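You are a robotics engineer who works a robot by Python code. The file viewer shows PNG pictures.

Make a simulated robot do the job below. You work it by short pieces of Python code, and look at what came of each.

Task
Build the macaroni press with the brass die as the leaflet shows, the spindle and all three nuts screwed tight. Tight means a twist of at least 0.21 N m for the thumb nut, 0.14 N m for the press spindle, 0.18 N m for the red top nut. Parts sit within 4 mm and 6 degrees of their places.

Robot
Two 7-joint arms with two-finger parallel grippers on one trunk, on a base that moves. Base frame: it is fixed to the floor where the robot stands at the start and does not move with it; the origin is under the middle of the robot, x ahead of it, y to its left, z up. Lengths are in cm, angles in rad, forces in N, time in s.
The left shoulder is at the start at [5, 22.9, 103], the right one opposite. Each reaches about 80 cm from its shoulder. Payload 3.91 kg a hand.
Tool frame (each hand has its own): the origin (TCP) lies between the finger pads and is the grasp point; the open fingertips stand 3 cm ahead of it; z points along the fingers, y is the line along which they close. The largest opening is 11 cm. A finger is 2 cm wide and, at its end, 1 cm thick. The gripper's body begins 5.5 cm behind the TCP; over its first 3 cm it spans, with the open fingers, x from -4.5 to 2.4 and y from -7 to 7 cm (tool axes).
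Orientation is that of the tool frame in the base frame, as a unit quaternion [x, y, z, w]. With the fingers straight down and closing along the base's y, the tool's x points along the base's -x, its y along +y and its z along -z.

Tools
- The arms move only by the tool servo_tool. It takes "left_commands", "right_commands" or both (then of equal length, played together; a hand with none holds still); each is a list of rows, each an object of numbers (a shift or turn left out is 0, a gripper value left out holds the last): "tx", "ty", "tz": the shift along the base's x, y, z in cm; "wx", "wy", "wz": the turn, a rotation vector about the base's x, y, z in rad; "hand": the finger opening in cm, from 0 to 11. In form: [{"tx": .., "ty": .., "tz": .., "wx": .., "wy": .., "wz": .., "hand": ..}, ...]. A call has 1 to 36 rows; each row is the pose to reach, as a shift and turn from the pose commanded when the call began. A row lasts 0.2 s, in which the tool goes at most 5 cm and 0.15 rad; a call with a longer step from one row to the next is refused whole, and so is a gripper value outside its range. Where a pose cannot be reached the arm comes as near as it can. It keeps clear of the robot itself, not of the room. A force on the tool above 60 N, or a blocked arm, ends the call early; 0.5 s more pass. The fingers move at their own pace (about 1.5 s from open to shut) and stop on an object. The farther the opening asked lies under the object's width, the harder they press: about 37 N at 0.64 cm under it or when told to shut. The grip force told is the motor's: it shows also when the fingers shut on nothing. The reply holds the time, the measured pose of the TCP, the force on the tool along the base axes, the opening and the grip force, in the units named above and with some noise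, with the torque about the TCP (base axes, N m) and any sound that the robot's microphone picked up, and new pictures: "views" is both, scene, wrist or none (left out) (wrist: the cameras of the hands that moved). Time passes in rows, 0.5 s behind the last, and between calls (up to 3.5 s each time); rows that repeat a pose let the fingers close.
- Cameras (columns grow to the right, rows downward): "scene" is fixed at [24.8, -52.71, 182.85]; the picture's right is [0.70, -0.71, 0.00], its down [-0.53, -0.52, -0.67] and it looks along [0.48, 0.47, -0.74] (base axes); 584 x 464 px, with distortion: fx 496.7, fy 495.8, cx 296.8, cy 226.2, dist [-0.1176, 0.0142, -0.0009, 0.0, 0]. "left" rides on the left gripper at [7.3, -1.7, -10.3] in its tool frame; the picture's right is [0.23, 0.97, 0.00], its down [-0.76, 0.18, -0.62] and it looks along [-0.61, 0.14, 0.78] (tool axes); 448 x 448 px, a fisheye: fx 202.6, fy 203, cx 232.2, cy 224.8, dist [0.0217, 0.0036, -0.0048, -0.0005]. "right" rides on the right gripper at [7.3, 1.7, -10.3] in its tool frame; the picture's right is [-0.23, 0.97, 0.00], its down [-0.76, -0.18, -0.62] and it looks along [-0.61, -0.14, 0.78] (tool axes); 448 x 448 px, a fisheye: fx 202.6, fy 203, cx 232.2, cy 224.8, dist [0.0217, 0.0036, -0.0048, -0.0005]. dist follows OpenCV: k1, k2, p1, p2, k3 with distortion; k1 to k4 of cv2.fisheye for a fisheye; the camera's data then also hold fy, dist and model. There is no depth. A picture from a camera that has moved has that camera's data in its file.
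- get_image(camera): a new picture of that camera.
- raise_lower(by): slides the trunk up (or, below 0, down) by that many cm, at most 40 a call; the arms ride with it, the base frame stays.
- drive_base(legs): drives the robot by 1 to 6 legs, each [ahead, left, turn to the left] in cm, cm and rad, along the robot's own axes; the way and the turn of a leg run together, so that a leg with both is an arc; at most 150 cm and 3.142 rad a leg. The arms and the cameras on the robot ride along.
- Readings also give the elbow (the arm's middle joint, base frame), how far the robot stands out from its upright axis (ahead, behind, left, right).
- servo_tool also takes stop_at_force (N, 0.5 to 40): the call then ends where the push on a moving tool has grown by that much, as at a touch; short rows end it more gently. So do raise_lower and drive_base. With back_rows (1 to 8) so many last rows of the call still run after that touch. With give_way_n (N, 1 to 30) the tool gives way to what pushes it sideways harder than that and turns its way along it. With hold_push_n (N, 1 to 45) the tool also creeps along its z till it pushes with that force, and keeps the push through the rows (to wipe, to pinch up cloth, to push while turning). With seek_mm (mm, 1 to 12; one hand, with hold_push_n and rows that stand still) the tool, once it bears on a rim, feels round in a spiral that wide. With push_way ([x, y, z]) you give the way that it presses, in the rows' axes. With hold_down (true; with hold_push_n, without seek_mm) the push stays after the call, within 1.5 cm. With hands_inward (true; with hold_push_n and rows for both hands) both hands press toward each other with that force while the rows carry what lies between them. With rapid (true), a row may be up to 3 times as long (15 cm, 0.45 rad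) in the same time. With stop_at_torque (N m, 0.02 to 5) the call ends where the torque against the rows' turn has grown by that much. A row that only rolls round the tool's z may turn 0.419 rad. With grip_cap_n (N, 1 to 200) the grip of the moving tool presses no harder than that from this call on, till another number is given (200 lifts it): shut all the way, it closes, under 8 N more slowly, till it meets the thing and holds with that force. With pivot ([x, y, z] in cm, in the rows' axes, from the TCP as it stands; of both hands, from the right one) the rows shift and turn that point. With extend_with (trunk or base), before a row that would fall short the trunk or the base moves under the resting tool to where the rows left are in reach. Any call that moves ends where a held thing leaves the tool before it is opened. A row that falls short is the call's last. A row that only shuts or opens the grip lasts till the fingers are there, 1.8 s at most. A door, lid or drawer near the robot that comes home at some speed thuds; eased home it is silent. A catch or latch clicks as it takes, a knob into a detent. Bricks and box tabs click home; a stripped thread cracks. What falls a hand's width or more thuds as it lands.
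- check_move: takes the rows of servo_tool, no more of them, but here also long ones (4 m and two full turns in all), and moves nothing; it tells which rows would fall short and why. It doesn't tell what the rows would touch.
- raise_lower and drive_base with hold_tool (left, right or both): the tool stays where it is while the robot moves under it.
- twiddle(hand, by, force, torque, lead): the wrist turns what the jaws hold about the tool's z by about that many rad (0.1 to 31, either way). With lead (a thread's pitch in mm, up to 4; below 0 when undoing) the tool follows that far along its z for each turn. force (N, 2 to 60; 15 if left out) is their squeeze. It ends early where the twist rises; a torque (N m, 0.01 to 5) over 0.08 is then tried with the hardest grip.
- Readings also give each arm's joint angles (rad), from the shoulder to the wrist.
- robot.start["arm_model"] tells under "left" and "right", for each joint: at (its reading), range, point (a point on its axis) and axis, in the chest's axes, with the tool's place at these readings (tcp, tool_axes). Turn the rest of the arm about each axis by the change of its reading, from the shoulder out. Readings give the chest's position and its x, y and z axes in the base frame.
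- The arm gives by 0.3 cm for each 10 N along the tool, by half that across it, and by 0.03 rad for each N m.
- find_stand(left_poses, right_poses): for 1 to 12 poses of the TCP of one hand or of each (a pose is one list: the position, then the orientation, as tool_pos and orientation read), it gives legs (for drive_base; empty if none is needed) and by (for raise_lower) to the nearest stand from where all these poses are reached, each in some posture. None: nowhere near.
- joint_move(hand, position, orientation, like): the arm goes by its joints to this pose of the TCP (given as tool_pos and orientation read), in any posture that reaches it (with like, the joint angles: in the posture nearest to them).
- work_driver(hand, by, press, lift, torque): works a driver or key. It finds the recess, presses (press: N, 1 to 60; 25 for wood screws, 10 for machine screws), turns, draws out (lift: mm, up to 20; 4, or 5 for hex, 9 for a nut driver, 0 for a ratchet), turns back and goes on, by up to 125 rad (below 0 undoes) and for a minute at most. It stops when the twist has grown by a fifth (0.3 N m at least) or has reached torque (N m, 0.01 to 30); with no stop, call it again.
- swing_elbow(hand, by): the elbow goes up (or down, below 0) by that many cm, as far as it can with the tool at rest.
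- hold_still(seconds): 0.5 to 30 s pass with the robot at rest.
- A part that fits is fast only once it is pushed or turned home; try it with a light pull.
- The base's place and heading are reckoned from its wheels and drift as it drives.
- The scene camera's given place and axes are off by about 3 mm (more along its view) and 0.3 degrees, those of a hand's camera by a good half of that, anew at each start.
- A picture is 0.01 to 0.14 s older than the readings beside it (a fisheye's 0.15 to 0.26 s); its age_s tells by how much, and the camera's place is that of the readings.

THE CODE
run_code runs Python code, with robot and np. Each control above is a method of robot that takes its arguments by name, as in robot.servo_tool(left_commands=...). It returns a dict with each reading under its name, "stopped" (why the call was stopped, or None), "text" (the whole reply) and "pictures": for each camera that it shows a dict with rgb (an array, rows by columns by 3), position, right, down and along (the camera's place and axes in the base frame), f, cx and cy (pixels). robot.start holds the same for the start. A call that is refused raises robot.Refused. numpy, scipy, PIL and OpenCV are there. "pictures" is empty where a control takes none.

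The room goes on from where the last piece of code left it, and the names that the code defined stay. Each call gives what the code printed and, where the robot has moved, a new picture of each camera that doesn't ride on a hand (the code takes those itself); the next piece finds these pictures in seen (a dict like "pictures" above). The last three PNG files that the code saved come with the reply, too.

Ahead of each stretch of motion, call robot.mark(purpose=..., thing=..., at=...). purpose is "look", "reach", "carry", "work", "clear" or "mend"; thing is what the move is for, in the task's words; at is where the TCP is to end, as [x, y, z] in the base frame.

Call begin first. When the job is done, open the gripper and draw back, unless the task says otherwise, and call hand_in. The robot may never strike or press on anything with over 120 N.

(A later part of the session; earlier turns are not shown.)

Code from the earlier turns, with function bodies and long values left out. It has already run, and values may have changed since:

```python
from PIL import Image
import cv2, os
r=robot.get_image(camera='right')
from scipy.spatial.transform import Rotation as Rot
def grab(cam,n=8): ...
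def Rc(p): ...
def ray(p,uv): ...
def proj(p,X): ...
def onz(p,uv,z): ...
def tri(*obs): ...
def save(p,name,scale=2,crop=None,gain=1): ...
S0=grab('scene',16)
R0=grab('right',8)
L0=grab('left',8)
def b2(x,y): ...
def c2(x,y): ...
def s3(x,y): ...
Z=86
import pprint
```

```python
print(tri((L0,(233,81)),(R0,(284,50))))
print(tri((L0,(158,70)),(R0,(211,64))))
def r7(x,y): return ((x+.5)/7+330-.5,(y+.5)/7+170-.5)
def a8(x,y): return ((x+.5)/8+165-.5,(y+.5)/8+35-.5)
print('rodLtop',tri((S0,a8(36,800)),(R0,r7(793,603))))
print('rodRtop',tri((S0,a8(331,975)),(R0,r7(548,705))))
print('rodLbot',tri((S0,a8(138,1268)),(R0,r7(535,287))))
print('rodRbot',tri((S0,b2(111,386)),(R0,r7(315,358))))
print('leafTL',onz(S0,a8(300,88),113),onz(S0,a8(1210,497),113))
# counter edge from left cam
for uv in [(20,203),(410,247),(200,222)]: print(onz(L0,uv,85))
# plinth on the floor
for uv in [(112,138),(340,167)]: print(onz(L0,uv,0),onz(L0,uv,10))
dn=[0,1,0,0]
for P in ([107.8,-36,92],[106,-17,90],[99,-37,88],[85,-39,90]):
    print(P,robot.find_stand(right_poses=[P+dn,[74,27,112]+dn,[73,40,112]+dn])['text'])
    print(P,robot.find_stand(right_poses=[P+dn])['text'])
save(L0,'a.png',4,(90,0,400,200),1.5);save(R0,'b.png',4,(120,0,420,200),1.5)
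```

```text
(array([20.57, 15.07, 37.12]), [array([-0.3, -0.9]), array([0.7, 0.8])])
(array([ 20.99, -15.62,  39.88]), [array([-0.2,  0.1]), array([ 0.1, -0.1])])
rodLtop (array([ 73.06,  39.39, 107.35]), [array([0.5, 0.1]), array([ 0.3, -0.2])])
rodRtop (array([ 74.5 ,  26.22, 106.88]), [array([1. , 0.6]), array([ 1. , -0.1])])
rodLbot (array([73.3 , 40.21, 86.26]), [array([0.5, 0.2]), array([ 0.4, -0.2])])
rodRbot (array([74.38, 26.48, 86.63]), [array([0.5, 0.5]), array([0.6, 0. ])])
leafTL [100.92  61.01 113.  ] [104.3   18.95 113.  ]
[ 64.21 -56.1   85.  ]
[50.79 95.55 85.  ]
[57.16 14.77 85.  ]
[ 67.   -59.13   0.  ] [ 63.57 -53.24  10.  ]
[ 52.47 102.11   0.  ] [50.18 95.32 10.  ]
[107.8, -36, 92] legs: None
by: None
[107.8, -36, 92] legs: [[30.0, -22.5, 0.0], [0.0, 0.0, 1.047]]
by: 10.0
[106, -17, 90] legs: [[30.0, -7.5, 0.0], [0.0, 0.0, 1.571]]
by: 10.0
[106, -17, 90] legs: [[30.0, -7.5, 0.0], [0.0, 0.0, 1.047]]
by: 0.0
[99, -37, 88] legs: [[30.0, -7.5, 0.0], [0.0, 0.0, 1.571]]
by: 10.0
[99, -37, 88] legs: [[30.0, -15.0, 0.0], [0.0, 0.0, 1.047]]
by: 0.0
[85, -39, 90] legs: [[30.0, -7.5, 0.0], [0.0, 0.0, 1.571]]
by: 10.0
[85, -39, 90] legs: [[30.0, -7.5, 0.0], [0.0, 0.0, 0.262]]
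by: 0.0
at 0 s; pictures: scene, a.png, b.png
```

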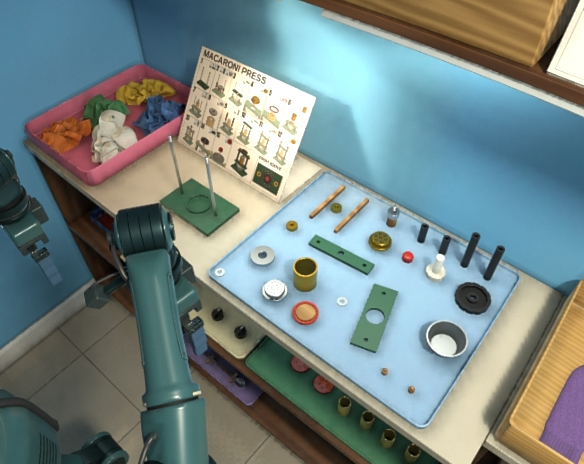

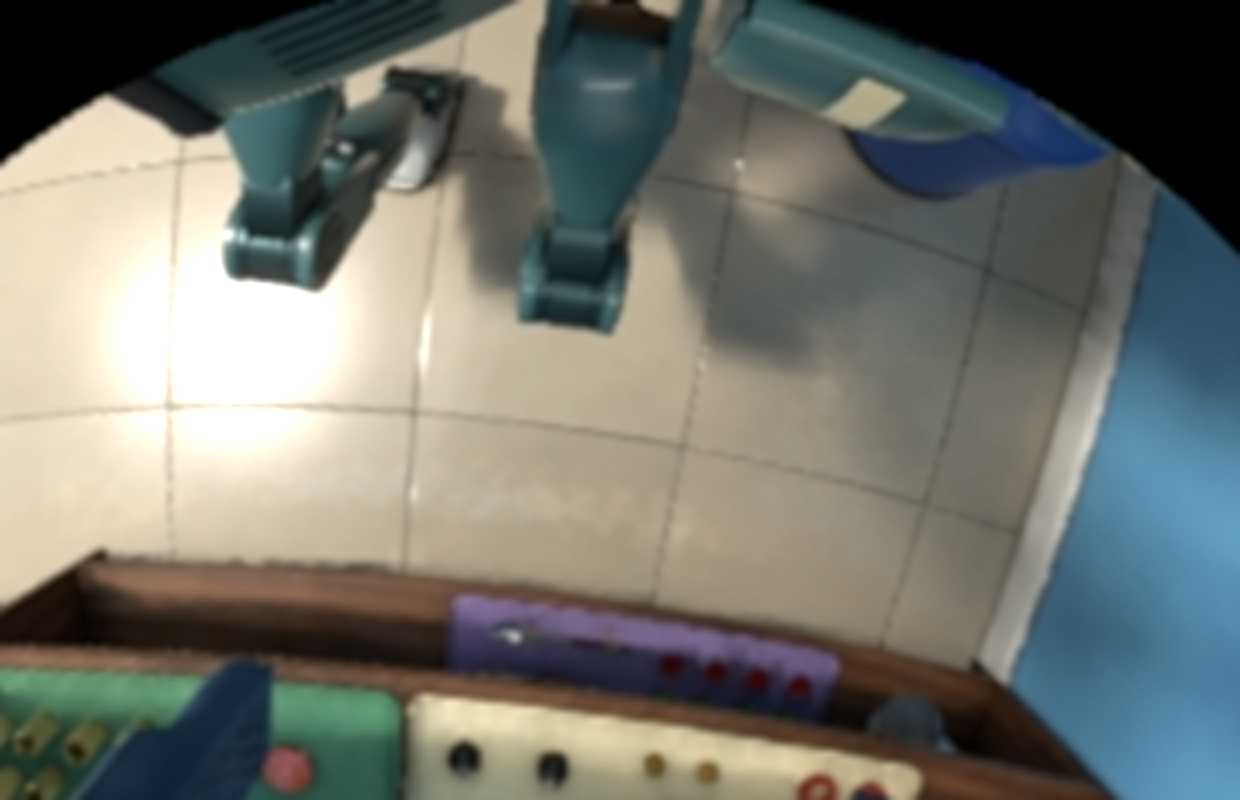

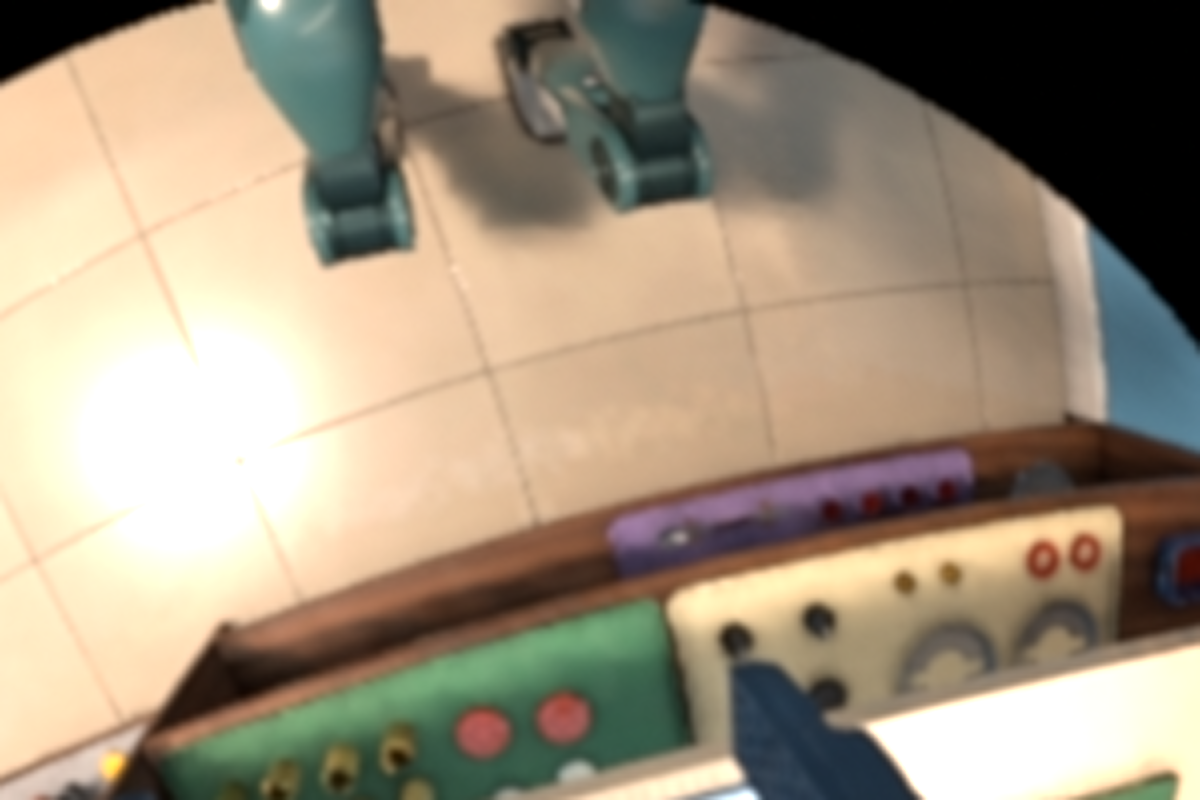

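```python
from scipy.optimize import least_squares
AM=robot.start['arm_model']
def rod(a,t):
    K=np.array([[0,-a[2],a[1]],[a[2],0,-a[0]],[-a[1],a[0],0]]);return np.eye(3)+np.sin(t)*K+(1-np.cos(t))*K@K
KM={}
for h in ('left','right'):
    m=AM[h];ax=np.array(m['axis']);ax/=np.linalg.norm(ax,axis=1,keepdims=True)
    KM[h]=dict(at=np.array(m['at']),ax=ax,pt=np.array(m['point']),rg=np.array(m['range']),tcp=np.array(m['tcp']),R=np.array(m['tool_axes']).T)
def fk(h,q):
    m=KM[h];R=np.eye(3);t=np.zeros(3);P=[];A=[]
    for i in range(7):
        P.append(R@m['pt'][i]+t);A.append(R@m['ax'][i])
        Ri=rod(m['ax'][i],q[i]-m['at'][i]);t=t+R@(m['pt'][i]-Ri@m['pt'][i]);R=R@Ri
    return R@m['tcp']+t,R@m['R'],np.array(P),np.array(A)
def ik(h,p,R,q0,it=60,mg=0.03):
    m=KM[h];q=np.array(q0,float);lo=m['rg'][:,0]+mg;hi=m['rg'][:,1]-mg
    for _ in range(it):
        x,Rx,P,A=fk(h,q)
        e=np.r_[(p-x)/20,cv2.Rodrigues(R@Rx.T)[0].ravel()]
        if np.linalg.norm(e)<1e-3: break
        J=np.r_[np.cross(A,x-P).T/20,A.T]
        dq=J.T@np.linalg.solve(J@J.T+1e-3*np.eye(6),e)
        fr=~(((q<=lo)&(dq<0))|((q>=hi)&(dq>0)))
        if not fr.all():
            J=J*fr;dq=J.T@np.linalg.solve(J@J.T+1e-3*np.eye(6),e)
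        dq*=min(1,0.5/np.abs(dq).max());q=np.clip(q+dq,lo,hi)
    return q,np.linalg.norm(e)
def Rz(a): return Rot.from_rotvec([0,0,a]).as_matrix()
DOWN=np.diag([-1.,1,-1])
def ori(yaw=0,tilt=0):
    # tilt>0: fingers lean ahead (along the yaw direction); camera on the near side
    return Rz(yaw)@Rot.from_rotvec([0,-tilt,0]).as_matrix()@DOWN
def reach(h,stand,p,R,q0=None):
    x,y,th,z=stand;Rb=Rz(th)
    pc=Rb.T@(np.array(p)-[x,y,z]);Rc_=Rb.T@R
    best=None
    s=1 if h=='left' else -1
    for q in ([KM[h]['at']] if q0 is None else [q0]):
        q,e=ik(h,pc,Rc_,q)
        if best is None or e<best[1]:best=(q,e)
    return best
T=dict(sh1=([106.1,-17.4,92],.5),sh2=([106.6,-23.7,92],.5),lg1=([107.3,-29.9,96],.5),lg2=([107.9,-36.2,96],.5),spin=([105.4,-8.3,93],0),wheel=([99.3,-37,89],0),pan=([84.7,-38.8,91],0),piston=([99.6,-26.2,93],0),die=([98,-10,89],0),seal=([69,-11.5,89],0),barrel=([76,-5,93],0),w2=([77.8,-15,89],0),plate=([80,-23,89],0),
 rodLhi=([73.1,40,118],0),rodLlo=([73.1,40,92],0),mid=([73.8,33,120],0),midlo=([73.8,33,92],0))
for st in [(34,5,.6,120),(36,5,.5,120),(38,10,.4,120),(38,8,.5,116),(34,8,.8,120),(32,8,1.0,120),(40,12,.3,122)]:
    out=[]
    for n,(p,t) in T.items():
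        sh=np.array(st[:2])+Rz(st[2])[:2,:2]@[5,-22.9];d=np.array(p[:2])-sh
        q,e=reach('right',st,p,ori(np.arctan2(d[1],d[0]),t))
        if e>2e-3: out.append((n,round(e*20,1)))
    print(st,out)
```

```text
(34, 5, 0.6, 120) [('seal', np.float64(1.5))]
(36, 5, 0.5, 120) [('seal', np.float64(1.7))]
(38, 10, 0.4, 120) [('seal', np.float64(1.7))]
(38, 8, 0.5, 116) [('seal', np.float64(4.4)), ('barrel', np.float64(0.0))]
(34, 8, 0.8, 120) [('seal', np.float64(2.3))]
(32, 8, 1.0, 120) [('pan', np.float64(0.7)), ('seal', np.float64(0.9))]
(40, 12, 0.3, 122) [('seal', np.float64(0.7))]
at 0 s; pictures: none, as the robot has not moved
```

```python
robot.mark(purpose='reach',thing='parts of the macaroni press',at=[40,-11.6,137])
r=robot.raise_lower(by=18);print(r['text'])
L1=grab('left',4);R1=grab('right',4)
save(L1,'a.png',4,(90,0,400,200),1.2);save(R1,'b.png',4,(120,0,420,200),1.2)
```

```text
time_s: 2.8
left_tool_pos: [30.57, 17.48, 134.68]
left_orientation: [-0.001, 1.0, 0.0, 0.0]
left_wrist_force: [-1.0, 0.2, 0.1]
left_ft_torque: [-0.01, 0.01, 0.0]
left_finger_gap: 11.01
left_finger_force: 0.0
left_joint angles: [2.443, 0.731, -1.524, 1.756, 2.389, -2.011, 1.237]
left_elbow: [20.62, 41.9, 139.85]
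right_tool_pos: [40.0, -11.56, 136.83]
right_orientation: [0.001, 1.0, 0.0, 0.0]
right_wrist_force: [-0.1, 0.2, 1.1]
right_ft_torque: [0.0, -0.03, -0.02]
right_finger_gap: 10.98
right_finger_force: 0.0
right_joint angles: [2.379, 0.419, -1.609, 1.312, -0.888, 2.012, -2.103]
right_elbow: [25.17, -33.66, 142.0]
trunk travel left (down, up): [-43.0, 7.3]
robot x, y, heading: [-0.19, -0.01, 0.003]
stands out: [44.7, 29.5, 48.3, 40.0]
chest position: [0.04, -0.09, 120.92]
chest axes: [[1.0, 0.0, -0.0002], [0.0, 1.0, 0.0], [0.0002, 0.0, 1.0]]
at 3 s; pictures: scene, a.png, b.png
```

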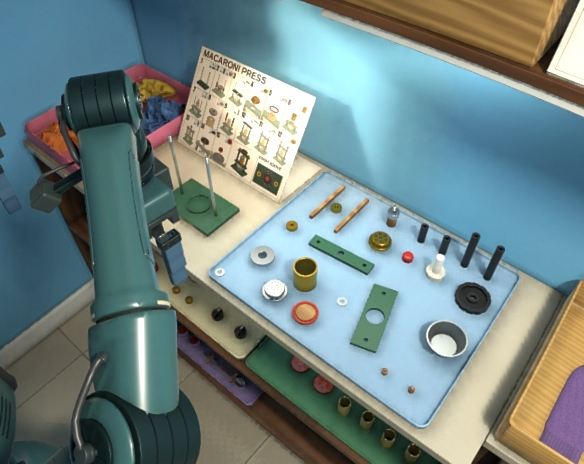

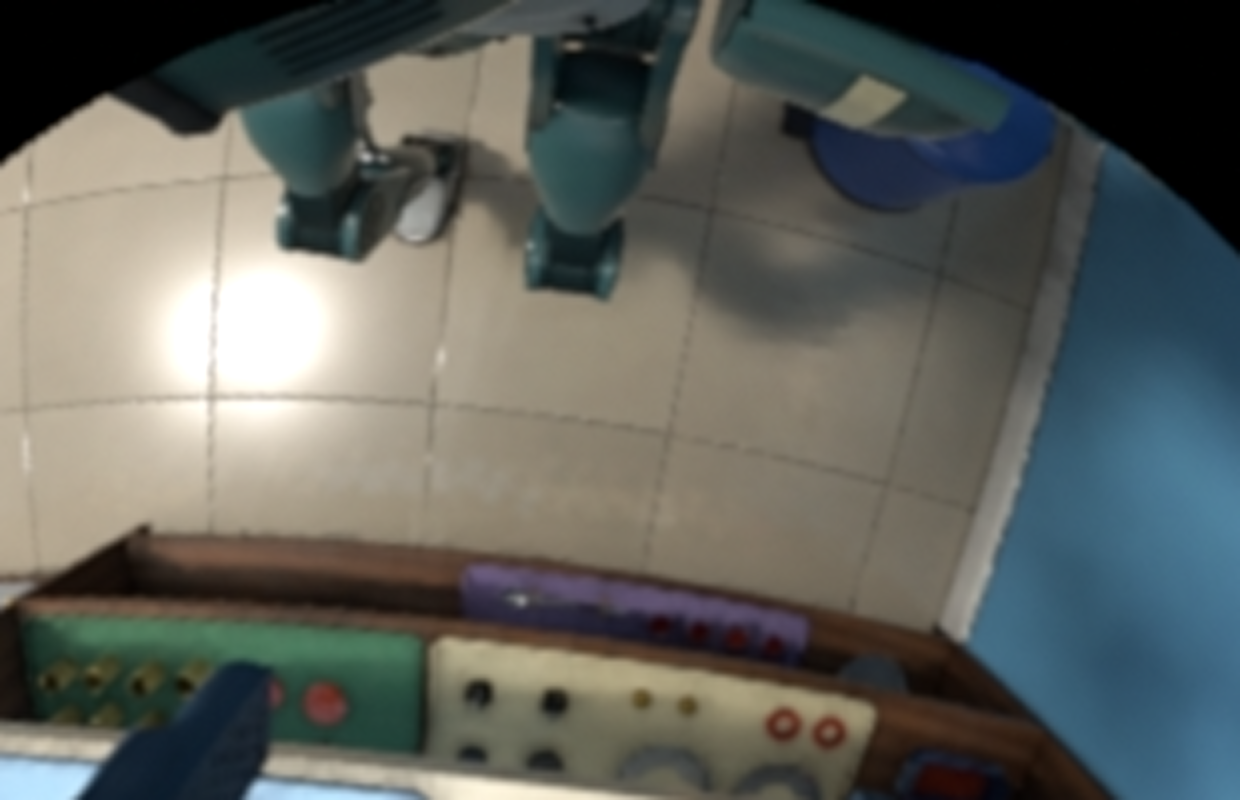

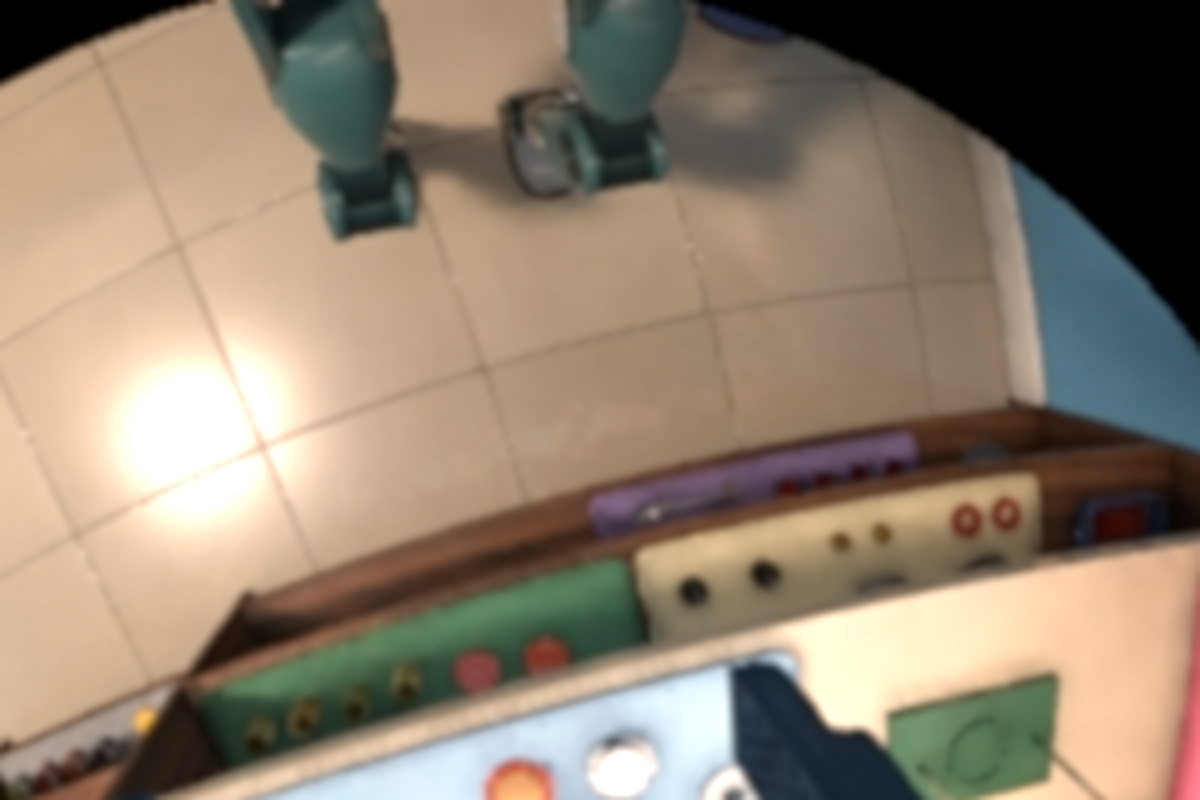

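```python
def l4(x,y): return ((x+.5)/4+90-.5,(y+.5)/4-.5)
def r4(x,y): return ((x+.5)/4+120-.5,(y+.5)/4-.5)
print('kneeL',tri((L1,l4(570,296)),(R1,r4(625,186))))
print('kneeR',tri((L1,l4(320,256)),(R1,r4(376,232))))
print('toeR',onz(L1,l4(415,240),2),'toeL',onz(R1,r4(548,196),2))
print('plinth',onz(L1,l4(400,540),0),onz(L1,l4(400,540),5))
print('shelf edge',tri((L1,l4(425,630)),(R1,r4(632,552))))
print('bin',onz(L1,l4(890,208),0))
for P in ([105.4,-8.3,93],[99,-37,89]):
    print(P,robot.find_stand(right_poses=[P+dn,[74,27,112]+dn,[73,40,112]+dn])['text'])
print(robot.find_stand(right_poses=[[105.4,-8.3,93]+dn],left_poses=[[95,40,93]+dn])['text'])
print(robot.find_stand(right_poses=[[90,-20,93]+dn],left_poses=[[90,30,93]+dn])['text'])
print(robot.find_stand(right_poses=[[95,-20,93]+dn],left_poses=[[95,30,93]+dn])['text'])
print(robot.find_stand(right_poses=[[100,-20,93]+dn],left_poses=[[100,30,93]+dn])['text'])
S1=grab('scene',4)
save(R1,'a.png',2);save(L1,'b.png',2)
```

```text
kneeL (array([16.94, 14.13, 44.68]), [array([-0.1, -0.9]), array([0.5, 0.8])])
kneeR (array([ 16.89, -14.85,  45.05]), [array([-0.1, -0.4]), array([0.2, 0.4])])
toeR [  9.86 -12.76   2.  ] toeL [ 9.7  11.27  2.  ]
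plinth [62.77 -6.38  0.  ] [61.42 -5.62  5.  ]
shelf edge (array([60.79,  5.95, 48.84]), [array([0.1, 0.6]), array([-0.3, -0.5])])
bin [-17.65  60.2    0.  ]
[105.4, -8.3, 93] legs: [[30.0, -7.5, 0.0], [0.0, 0.0, 1.571]]
by: 0.0
[99, -37, 89] legs: [[30.0, -7.5, 0.0], [0.0, 0.0, 1.571]]
by: -10.0
legs: None
by: None
legs: [[30.0, -7.5, 0.0]]
by: -10.0
legs: None
by: None
legs: None
by: None
at 3 s; pictures: scene, a.png, b.png
```

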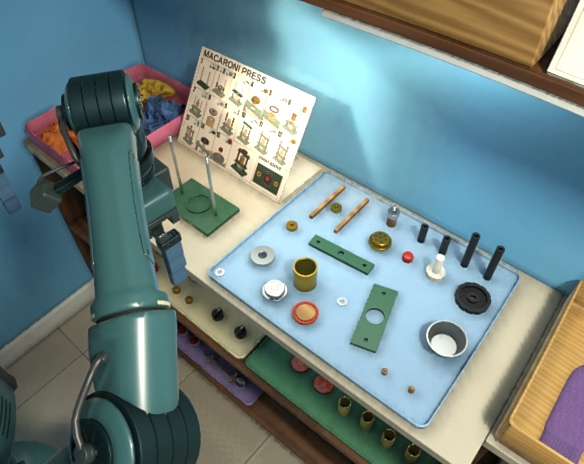

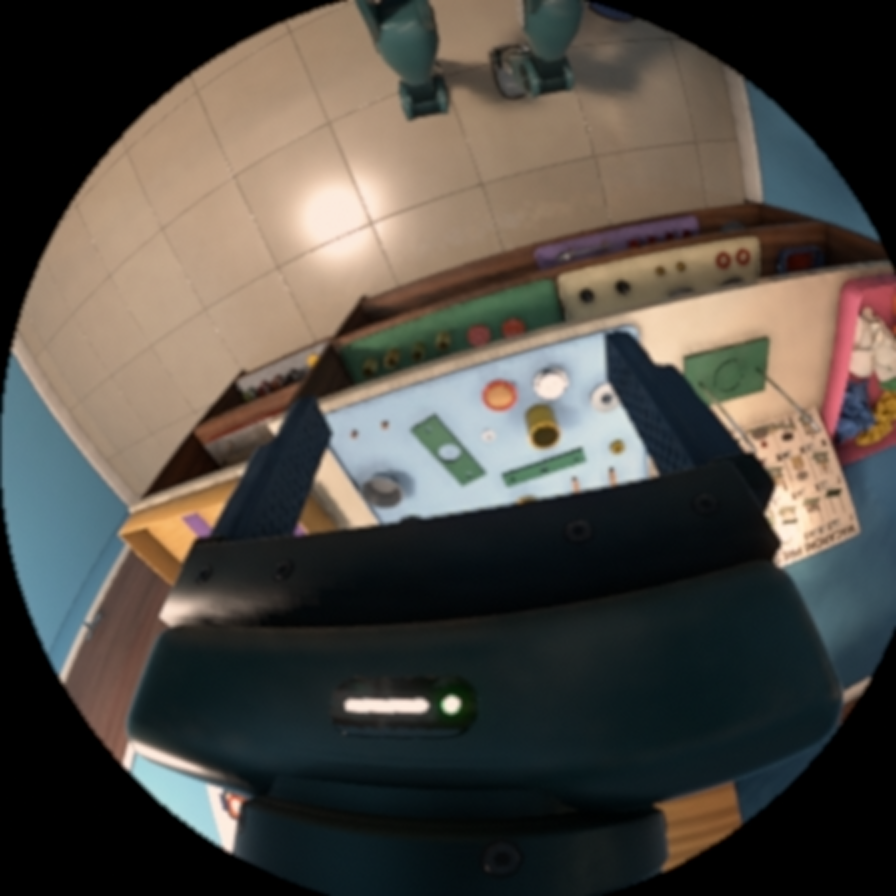

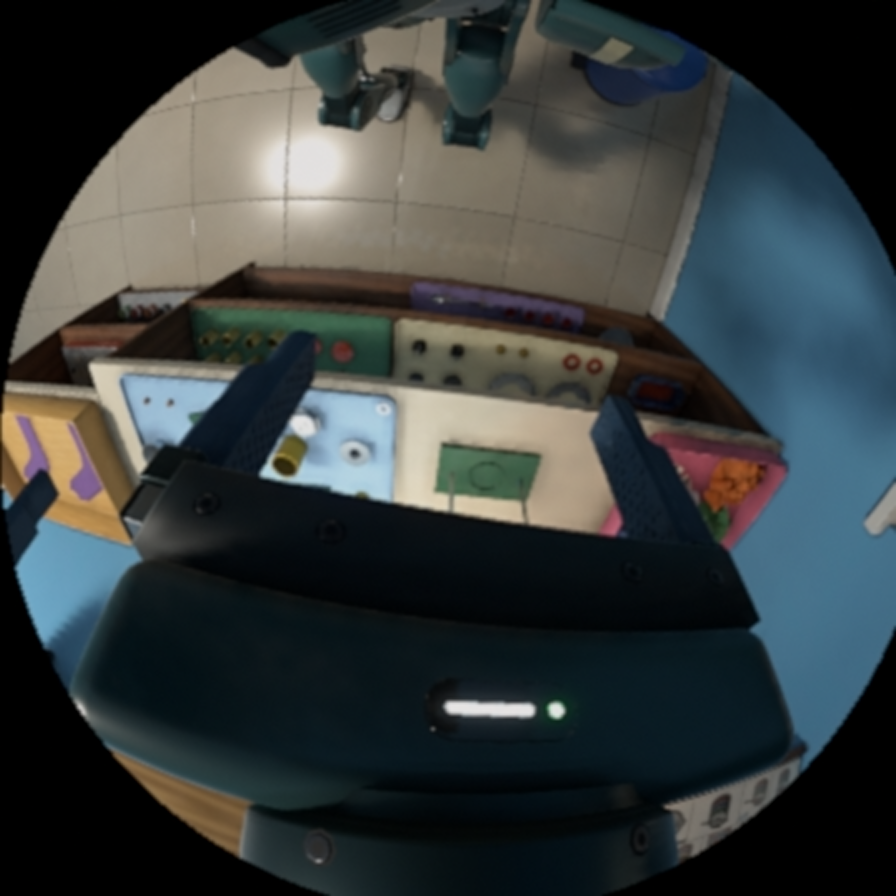

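```python
TH=0.088;U=np.array([np.cos(TH),np.sin(TH),0]);V=np.array([-np.sin(TH),np.cos(TH),0])
save(R1,'a.png',5,(80,320,448,448),1.5);save(L1,'b.png',4,(40,340,420,448),1.8);save(S1,'c.png',4,(280,0,584,140))
def uz(p,uv):
    d=ray(p,uv)[0];return (round(p['position']@U,1),round(p['position'][2],1),'slope',round(d[2]/(d@U),3))
for uv in [s3(1200,128),s3(1200,95),s3(1600,195)]: print(uz(S1,uv))
```

```text
(np.float64(20.1), np.float64(182.8), 'slope', np.float64(-0.562))
(np.float64(20.1), np.float64(182.8), 'slope', np.float64(-0.536))
(np.float64(20.1), np.float64(182.8), 'slope', np.float64(-0.502))
at 3 s; pictures: a.png, b.png, c.png
```

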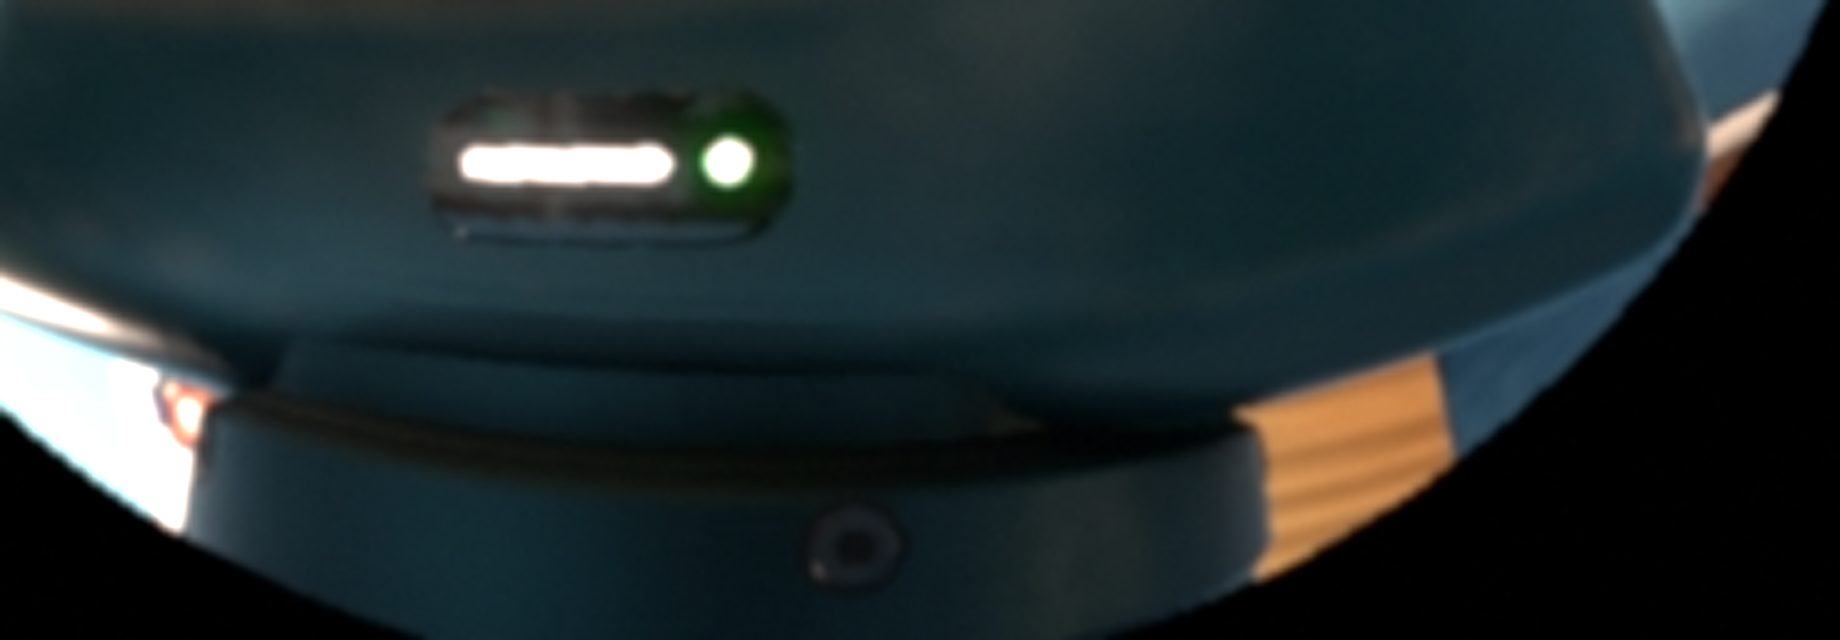

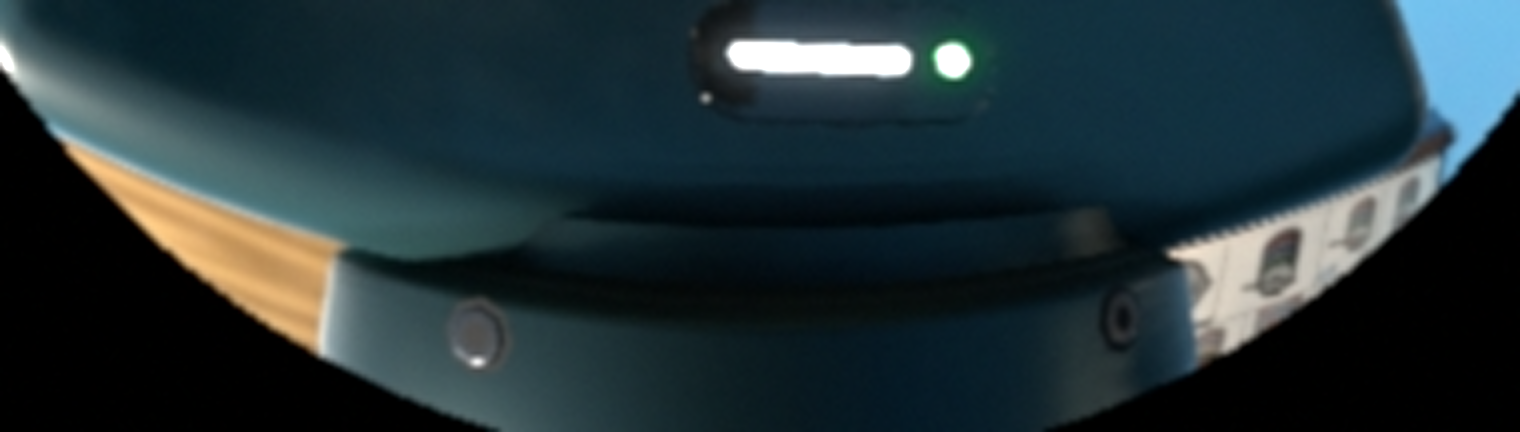

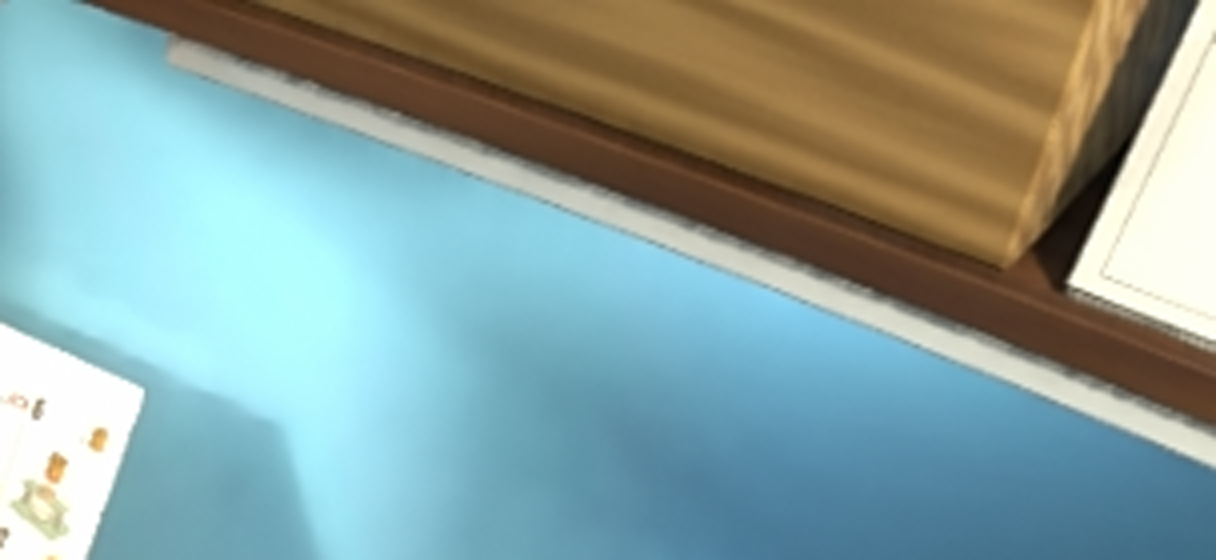

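```python
print(uz(R1,(428,341)),uz(R1,(425,353)),uz(L1,(402,374)),ray(L1,(402,374)),ray(R1,(428,341)))
print(uz(R1,(95,380)))
for p,uv,sl in [(R1,(428,341),-.562),(L1,(402,374),-.52)]:
    d=ray(p,uv)[0];s=d[2]/(d@U);u0=p['position']@U;z0=p['position'][2]
    u=(182.8-sl*20.1-z0+s*u0)/(s-sl);print(u,z0+s*(u-u0))
```

```text
(np.float64(31.9), np.float64(147.3), 'slope', np.float64(-0.088)) (np.float64(31.9), np.float64(147.3), 'slope', np.float64(-0.04)) (np.float64(24.8), np.float64(145.2), 'slope', np.float64(0.006)) [[0.57 0.82 0.  ]] [[ 0.8   0.6  -0.07]]
(np.float64(31.9), np.float64(147.3), 'slope', np.float64(-0.05))
92.79499019149512 141.94541551237975
91.76626436057171 145.5335425325027
at 3 s; pictures: none, as the robot has not moved
```

```python
robot.mark(purpose='reach',thing='parts of the macaroni press',at=[71.6,18,137])
r=robot.drive_base(legs=[[32.7,-4.8,0.597]]);print(r['text'])
ST=r
L2=grab('left',6);R2=grab('right',6)
save(L2,'a.png',2.5);save(R2,'b.png',2.5)
```

```text
time_s: 9.3
left_tool_pos: [47.61, 35.17, 134.9]
left_orientation: [-0.275, 0.961, 0.001, 0.0]
left_wrist_force: [-0.7, 1.4, 0.0]
left_ft_torque: [-0.03, 0.0, -0.03]
left_finger_gap: 11.01
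left_finger_force: 0.2
left_joint angles: [2.443, 0.73, -1.524, 1.754, 2.389, -2.012, 1.236]
left_elbow: [26.08, 50.58, 139.64]
right_tool_pos: [70.85, 15.36, 136.96]
right_orientation: [-0.274, 0.962, 0.0, 0.0]
right_wrist_force: [-0.7, 0.2, 0.2]
right_ft_torque: [0.0, 0.02, 0.03]
right_finger_gap: 10.98
right_finger_force: 0.1
right_joint angles: [2.379, 0.419, -1.609, 1.311, -0.888, 2.012, -2.103]
right_elbow: [69.95, -11.19, 141.88]
trunk travel left (down, up): [-42.9, 7.4]
robot x, y, heading: [31.25, 3.97, 0.556]
stands out: [44.7, 29.5, 48.3, 40.0]
chest position: [30.88, 4.1, 120.93]
chest axes: [[0.8486, 0.5291, 0.0], [-0.5291, 0.8486, 0.0], [0.0, 0.0, 1.0]]
stops so far: 1
stopped in leg 1: the robot was blocked (the scanner: something stands in the base's way); the commanded pose is now the measured one
at 9 s; pictures: scene, a.png, b.png
```

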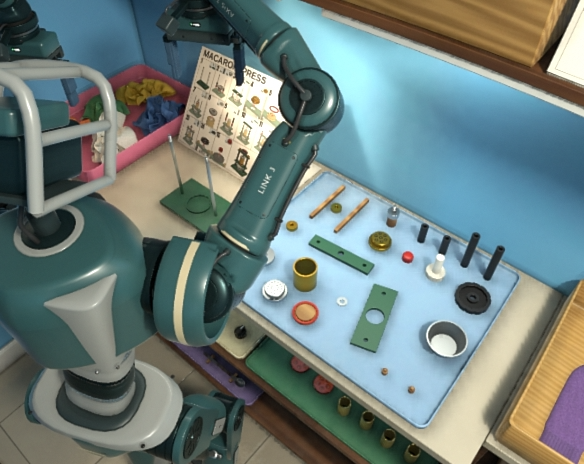

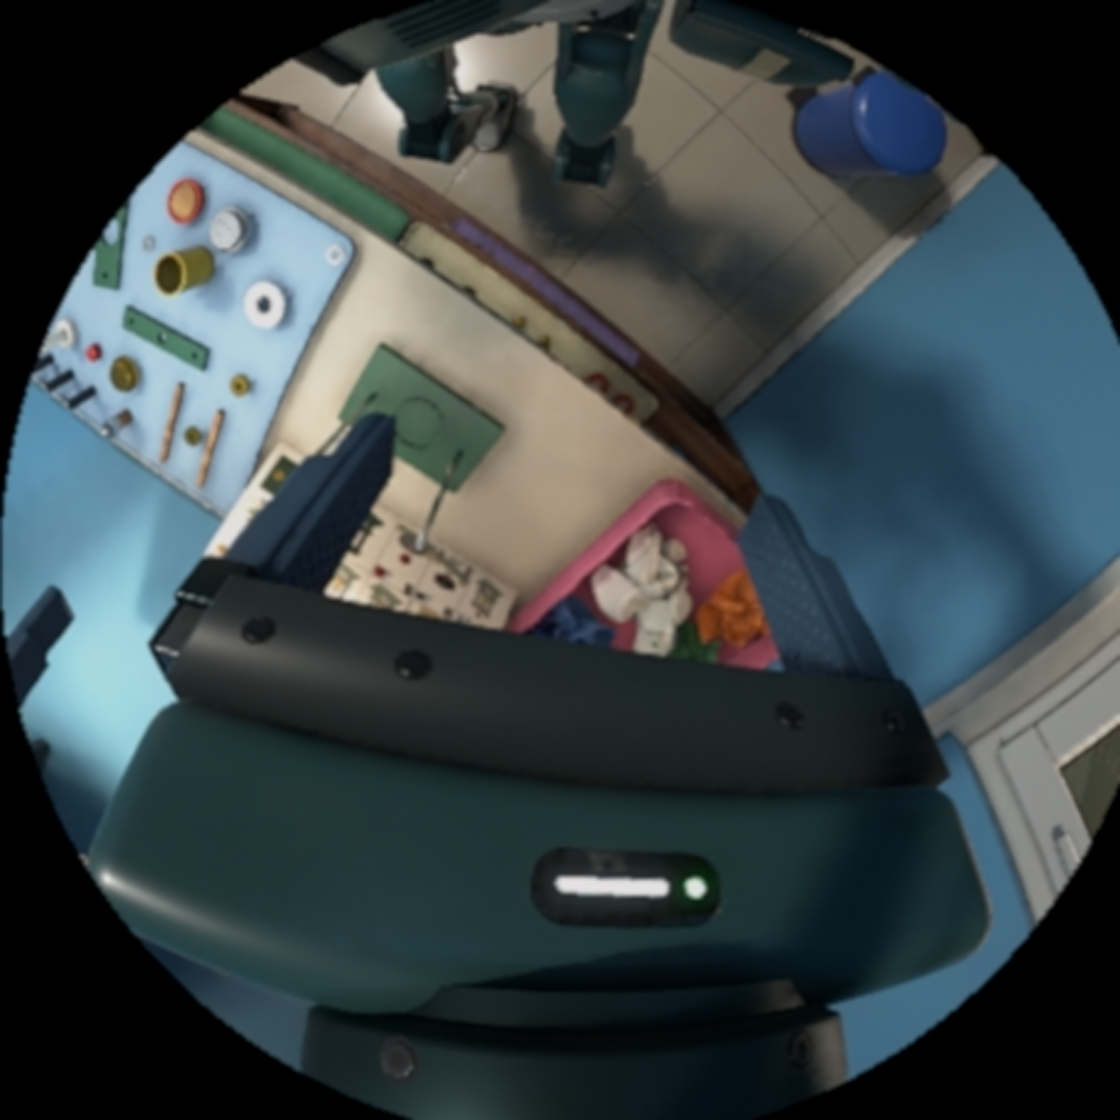

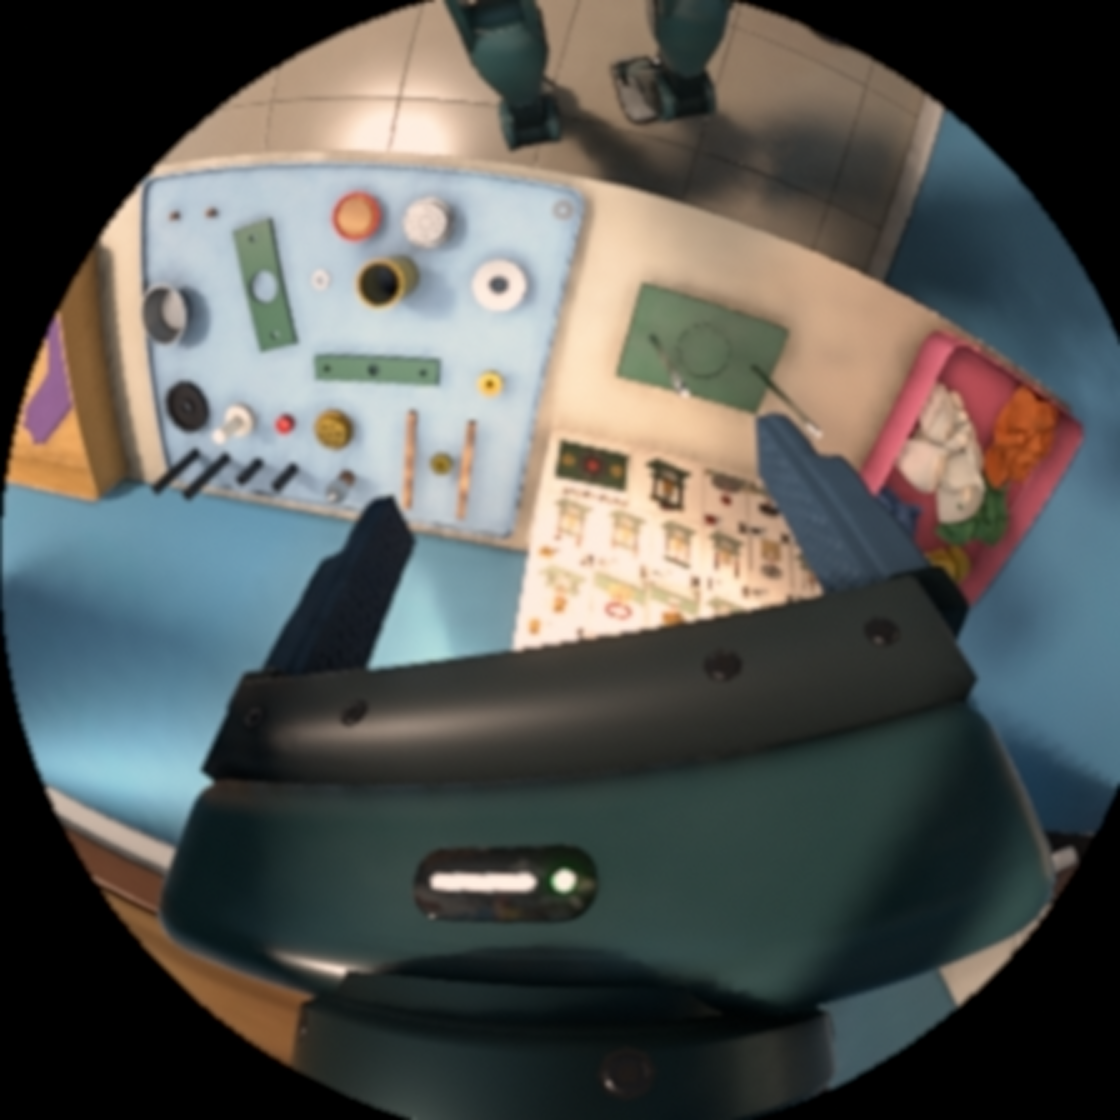

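```python
from scipy.spatial.transform import Slerp
from scipy.ndimage import gaussian_filter1d, map_coordinates
def qR(q): return Rot.from_quat(q).as_matrix()
def pose(h,r=None):
    r=r or ST;return np.array(r[h+'_tool_pos'],float),qR(r[h+'_orientation'])
CMD={h:list(pose(h))+[11.] for h in ('left','right')}
def rv(R): return Rot.from_matrix(R).as_rotvec()
def dense(h,wps,blend=2.5):
    p,R,g=CMD[h];P=[p];Q=[R];G=[g]
    for w in wps:
        p2=np.array(w[0],float);R2=R if len(w)<2 or w[1] is None else w[1];g2=g if len(w)<3 or w[2] is None else w[2]
        d=rv(R2@R.T);L=max(np.linalg.norm(p2-p),np.linalg.norm(d)*32,1e-3);n=max(2,int(L/0.1))
        for t in np.arange(1,n+1)/n:
            P.append(p+(p2-p)*t);Q.append(Rot.from_rotvec(d*t).as_matrix()@R);G.append(g+(g2-g)*t)
        p,R,g=p2,R2,g2
    P=np.array(P);q=Rot.from_matrix(np.array(Q)).as_quat()
    for i in range(1,len(q)):
        if q[i]@q[i-1]<0:q[i]=-q[i]
    X=np.c_[P,q]
    if blend and len(wps)>1:
        k=min(int(blend*10*3),len(X)-1)
        Xe=np.r_[2*X[0]-X[k:0:-1],X,2*X[-1]-X[-2:-k-2:-1]]
        X=gaussian_filter1d(Xe,blend*10/1.5,axis=0,mode='nearest',truncate=3)[k:-k]
        X[-1]=np.r_[P[-1],q[-1]]
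    return X,np.array(G)
def nrows(X,v):
    return max(1,int(np.ceil((len(X)-1)*0.1/v/0.8)))
def mkrows(h,X,G,n):
    p0,R0_,_=CMD[h]
    t=(np.arange(n)+.5)/n;w=np.minimum(1,np.minimum(t,1-t)/0.2+0.15);s=np.cumsum(w)/w.sum()
    rows=[]
    for si in s:
        f=si*(len(X)-1);i=min(int(f),len(X)-2);x=X[i]+(X[i+1]-X[i])*(f-i)
        d=x[:3]-p0;w_=rv(qR(x[3:7]/np.linalg.norm(x[3:7]))@R0_.T)
        rows.append(dict(tx=float(d[0]),ty=float(d[1]),tz=float(d[2]),wx=float(w_[0]),wy=float(w_[1]),wz=float(w_[2]),hand=float(np.clip(G[int(round(f))],0,11))))
    return rows
def plan(left=None,right=None,v=4.,blend=2.5):
    D={h:dense(h,w,blend) for h,w in (('left',left),('right',right)) if w}
    n=max(nrows(X,v) for X,G in D.values())
    return {h+'_commands':mkrows(h,X,G,n) for h,(X,G) in D.items()}
def brief(r,hs=('left','right')):
    for h in hs:
        print(h,r[h+'_tool_pos'],r[h+'_orientation'],'F',r[h+'_wrist_force'],'T',r[h+'_ft_torque'],'gap',r[h+'_finger_gap'],r[h+'_finger_force'],'q',r[h+'_joint angles'],'elb',r[h+'_elbow'])
    keys=set(robot.start.keys())
    ex=[l for l in r['text'].split('\n') if l.split(':')[0] not in keys]
    print('t',r['time_s'],'chest',r['chest position'],'stopped:',r['stopped'],ex)
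def run(pl,quiet=False,**kw):
    global ST
    r=robot.servo_tool(**pl,**kw);ST=r
    hs=[k.split('_')[0] for k in pl]
    for h in hs:
        row=pl[h+'_commands'][-1];p,R,g=CMD[h]
        g=row.get('hand',g)
        if r['stopped'] or any(k in kw for k in('hold_push_n','give_way_n','seek_mm')): CMD[h]=list(pose(h,r))+[g]
        else: CMD[h]=[p+[row.get(k,0) for k in('tx','ty','tz')],Rot.from_rotvec([row.get(k,0) for k in('wx','wy','wz')]).as_matrix()@R,g]
    if not quiet: brief(r,hs)
    return r
def chk(pl):
    r=robot.check_move(**pl);print(len(list(pl.values())[0]),'rows:',r['text'])
def go(left=None,right=None,v=4.,blend=2.5,**kw): return run(plan(left,right,v,blend),**kw)
CAMP={'left':np.array([7.3,-1.7,-10.3]),'right':np.array([7.3,1.7,-10.3])}
def tcp_for_cam(h,c,R): return np.array(c)-R@CAMP[h]
def s25(x,y): return ((x+.5)/2.5-.5,(y+.5)/2.5-.5)
print('rodLbot',tri((L2,s25(459,453)),(R2,s25(753,367))))
print('rodLtop',tri((L2,s25(420,545)),(R2,s25(820,435))))
print('rodRbot',tri((L2,s25(375,396)),(R2,s25(653,336))))
print('washer1',tri((L2,s25(335,255)),(R2,s25(563,210))))
print('nut1',tri((L2,s25(240,385)),(R2,s25(490,383))))
print('leafBR',tri((L2,s25(283,443)),(R2,s25(553,432))))
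RA=ori(0.09,np.radians(42));pA=tcp_for_cam('left',[75,37,117],RA);print(pA)
RR=ori(-0.05,0.45)
pl=plan(left=[([66,37,128],ori(0.3,.4)),(pA,RA)],right=[([82,-6,122],ori(.2,.2)),([94,-16,108],RR,4)])
chk(pl)
```

```text
rodLbot (array([73.01, 38.26, 87.92]), [array([-0.1,  0.1]), array([ 0.1, -0.1])])
rodLtop (array([ 72.89,  38.5 , 107.76]), [array([0.1, 0.9]), array([-0.4, -0.8])])
rodRbot (array([74.16, 25.3 , 87.73]), [array([-0.1,  0. ]), array([ 0.2, -0. ])])
washer1 (array([63.6 , 10.69, 86.54]), [array([-0.1,  0.3]), array([-0. , -0.4])])
nut1 (array([85.99,  8.53, 87.29]), [array([-0.1,  0.5]), array([-0.1, -0.5])])
leafBR (array([90.64, 17.99, 85.76]), [array([-0.1,  0.7]), array([-0.2, -0.7])])
[ 87.11  39.8  114.23]
16 rows: every row is in reach
at 9 s; pictures: scene
```

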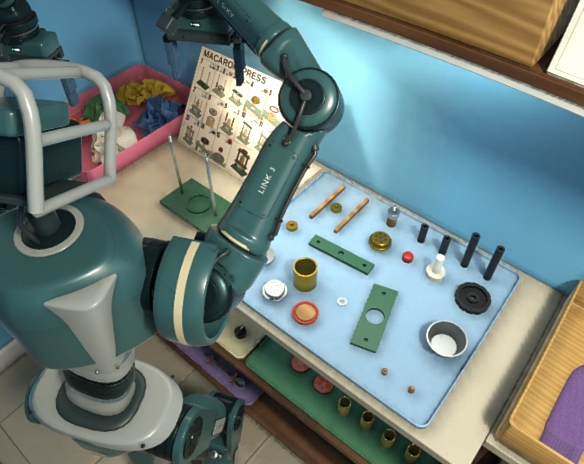

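```python
robot.mark(purpose='look',thing='leaflet',at=[87.1,39.8,114.2])
r=run(pl)
L3=grab('left',12);R3=grab('right',12)
save(L3['rgb'][::-1,::-1],'a.png',4,(20,180,430,448));save(R3,'b.png',4,(30,0,430,290))
```

```text
left [87.24, 39.79, 114.28] [-0.042, 0.934, 0.014, 0.356] F [-0.1, 0.1, 0.2] T [0.01, 0.03, 0.01] gap 11.01 0.1 q [1.81, 0.234, -1.73, 1.131, 1.487, -0.922, 0.524] elb [45.59, 46.52, 127.59]
right [94.07, -15.93, 108.06] [0.025, 0.974, -0.007, 0.224] F [0.0, 0.2, -0.7] T [-0.01, -0.02, 0.04] gap 3.98 0.1 q [2.208, 1.546, -2.075, 1.892, -1.881, 1.429, -2.185] elb [65.81, -37.53, 121.84]
t 13.1 chest [30.96, 4.1, 120.78] stopped: None ["left joints allow a turn about the tool's z of: [3.491, -2.443]", "right joints allow a turn about the tool's z of: [5.061, -0.698]", 'stops so far: 1']
at 13 s; pictures: scene, a.png, b.png
```

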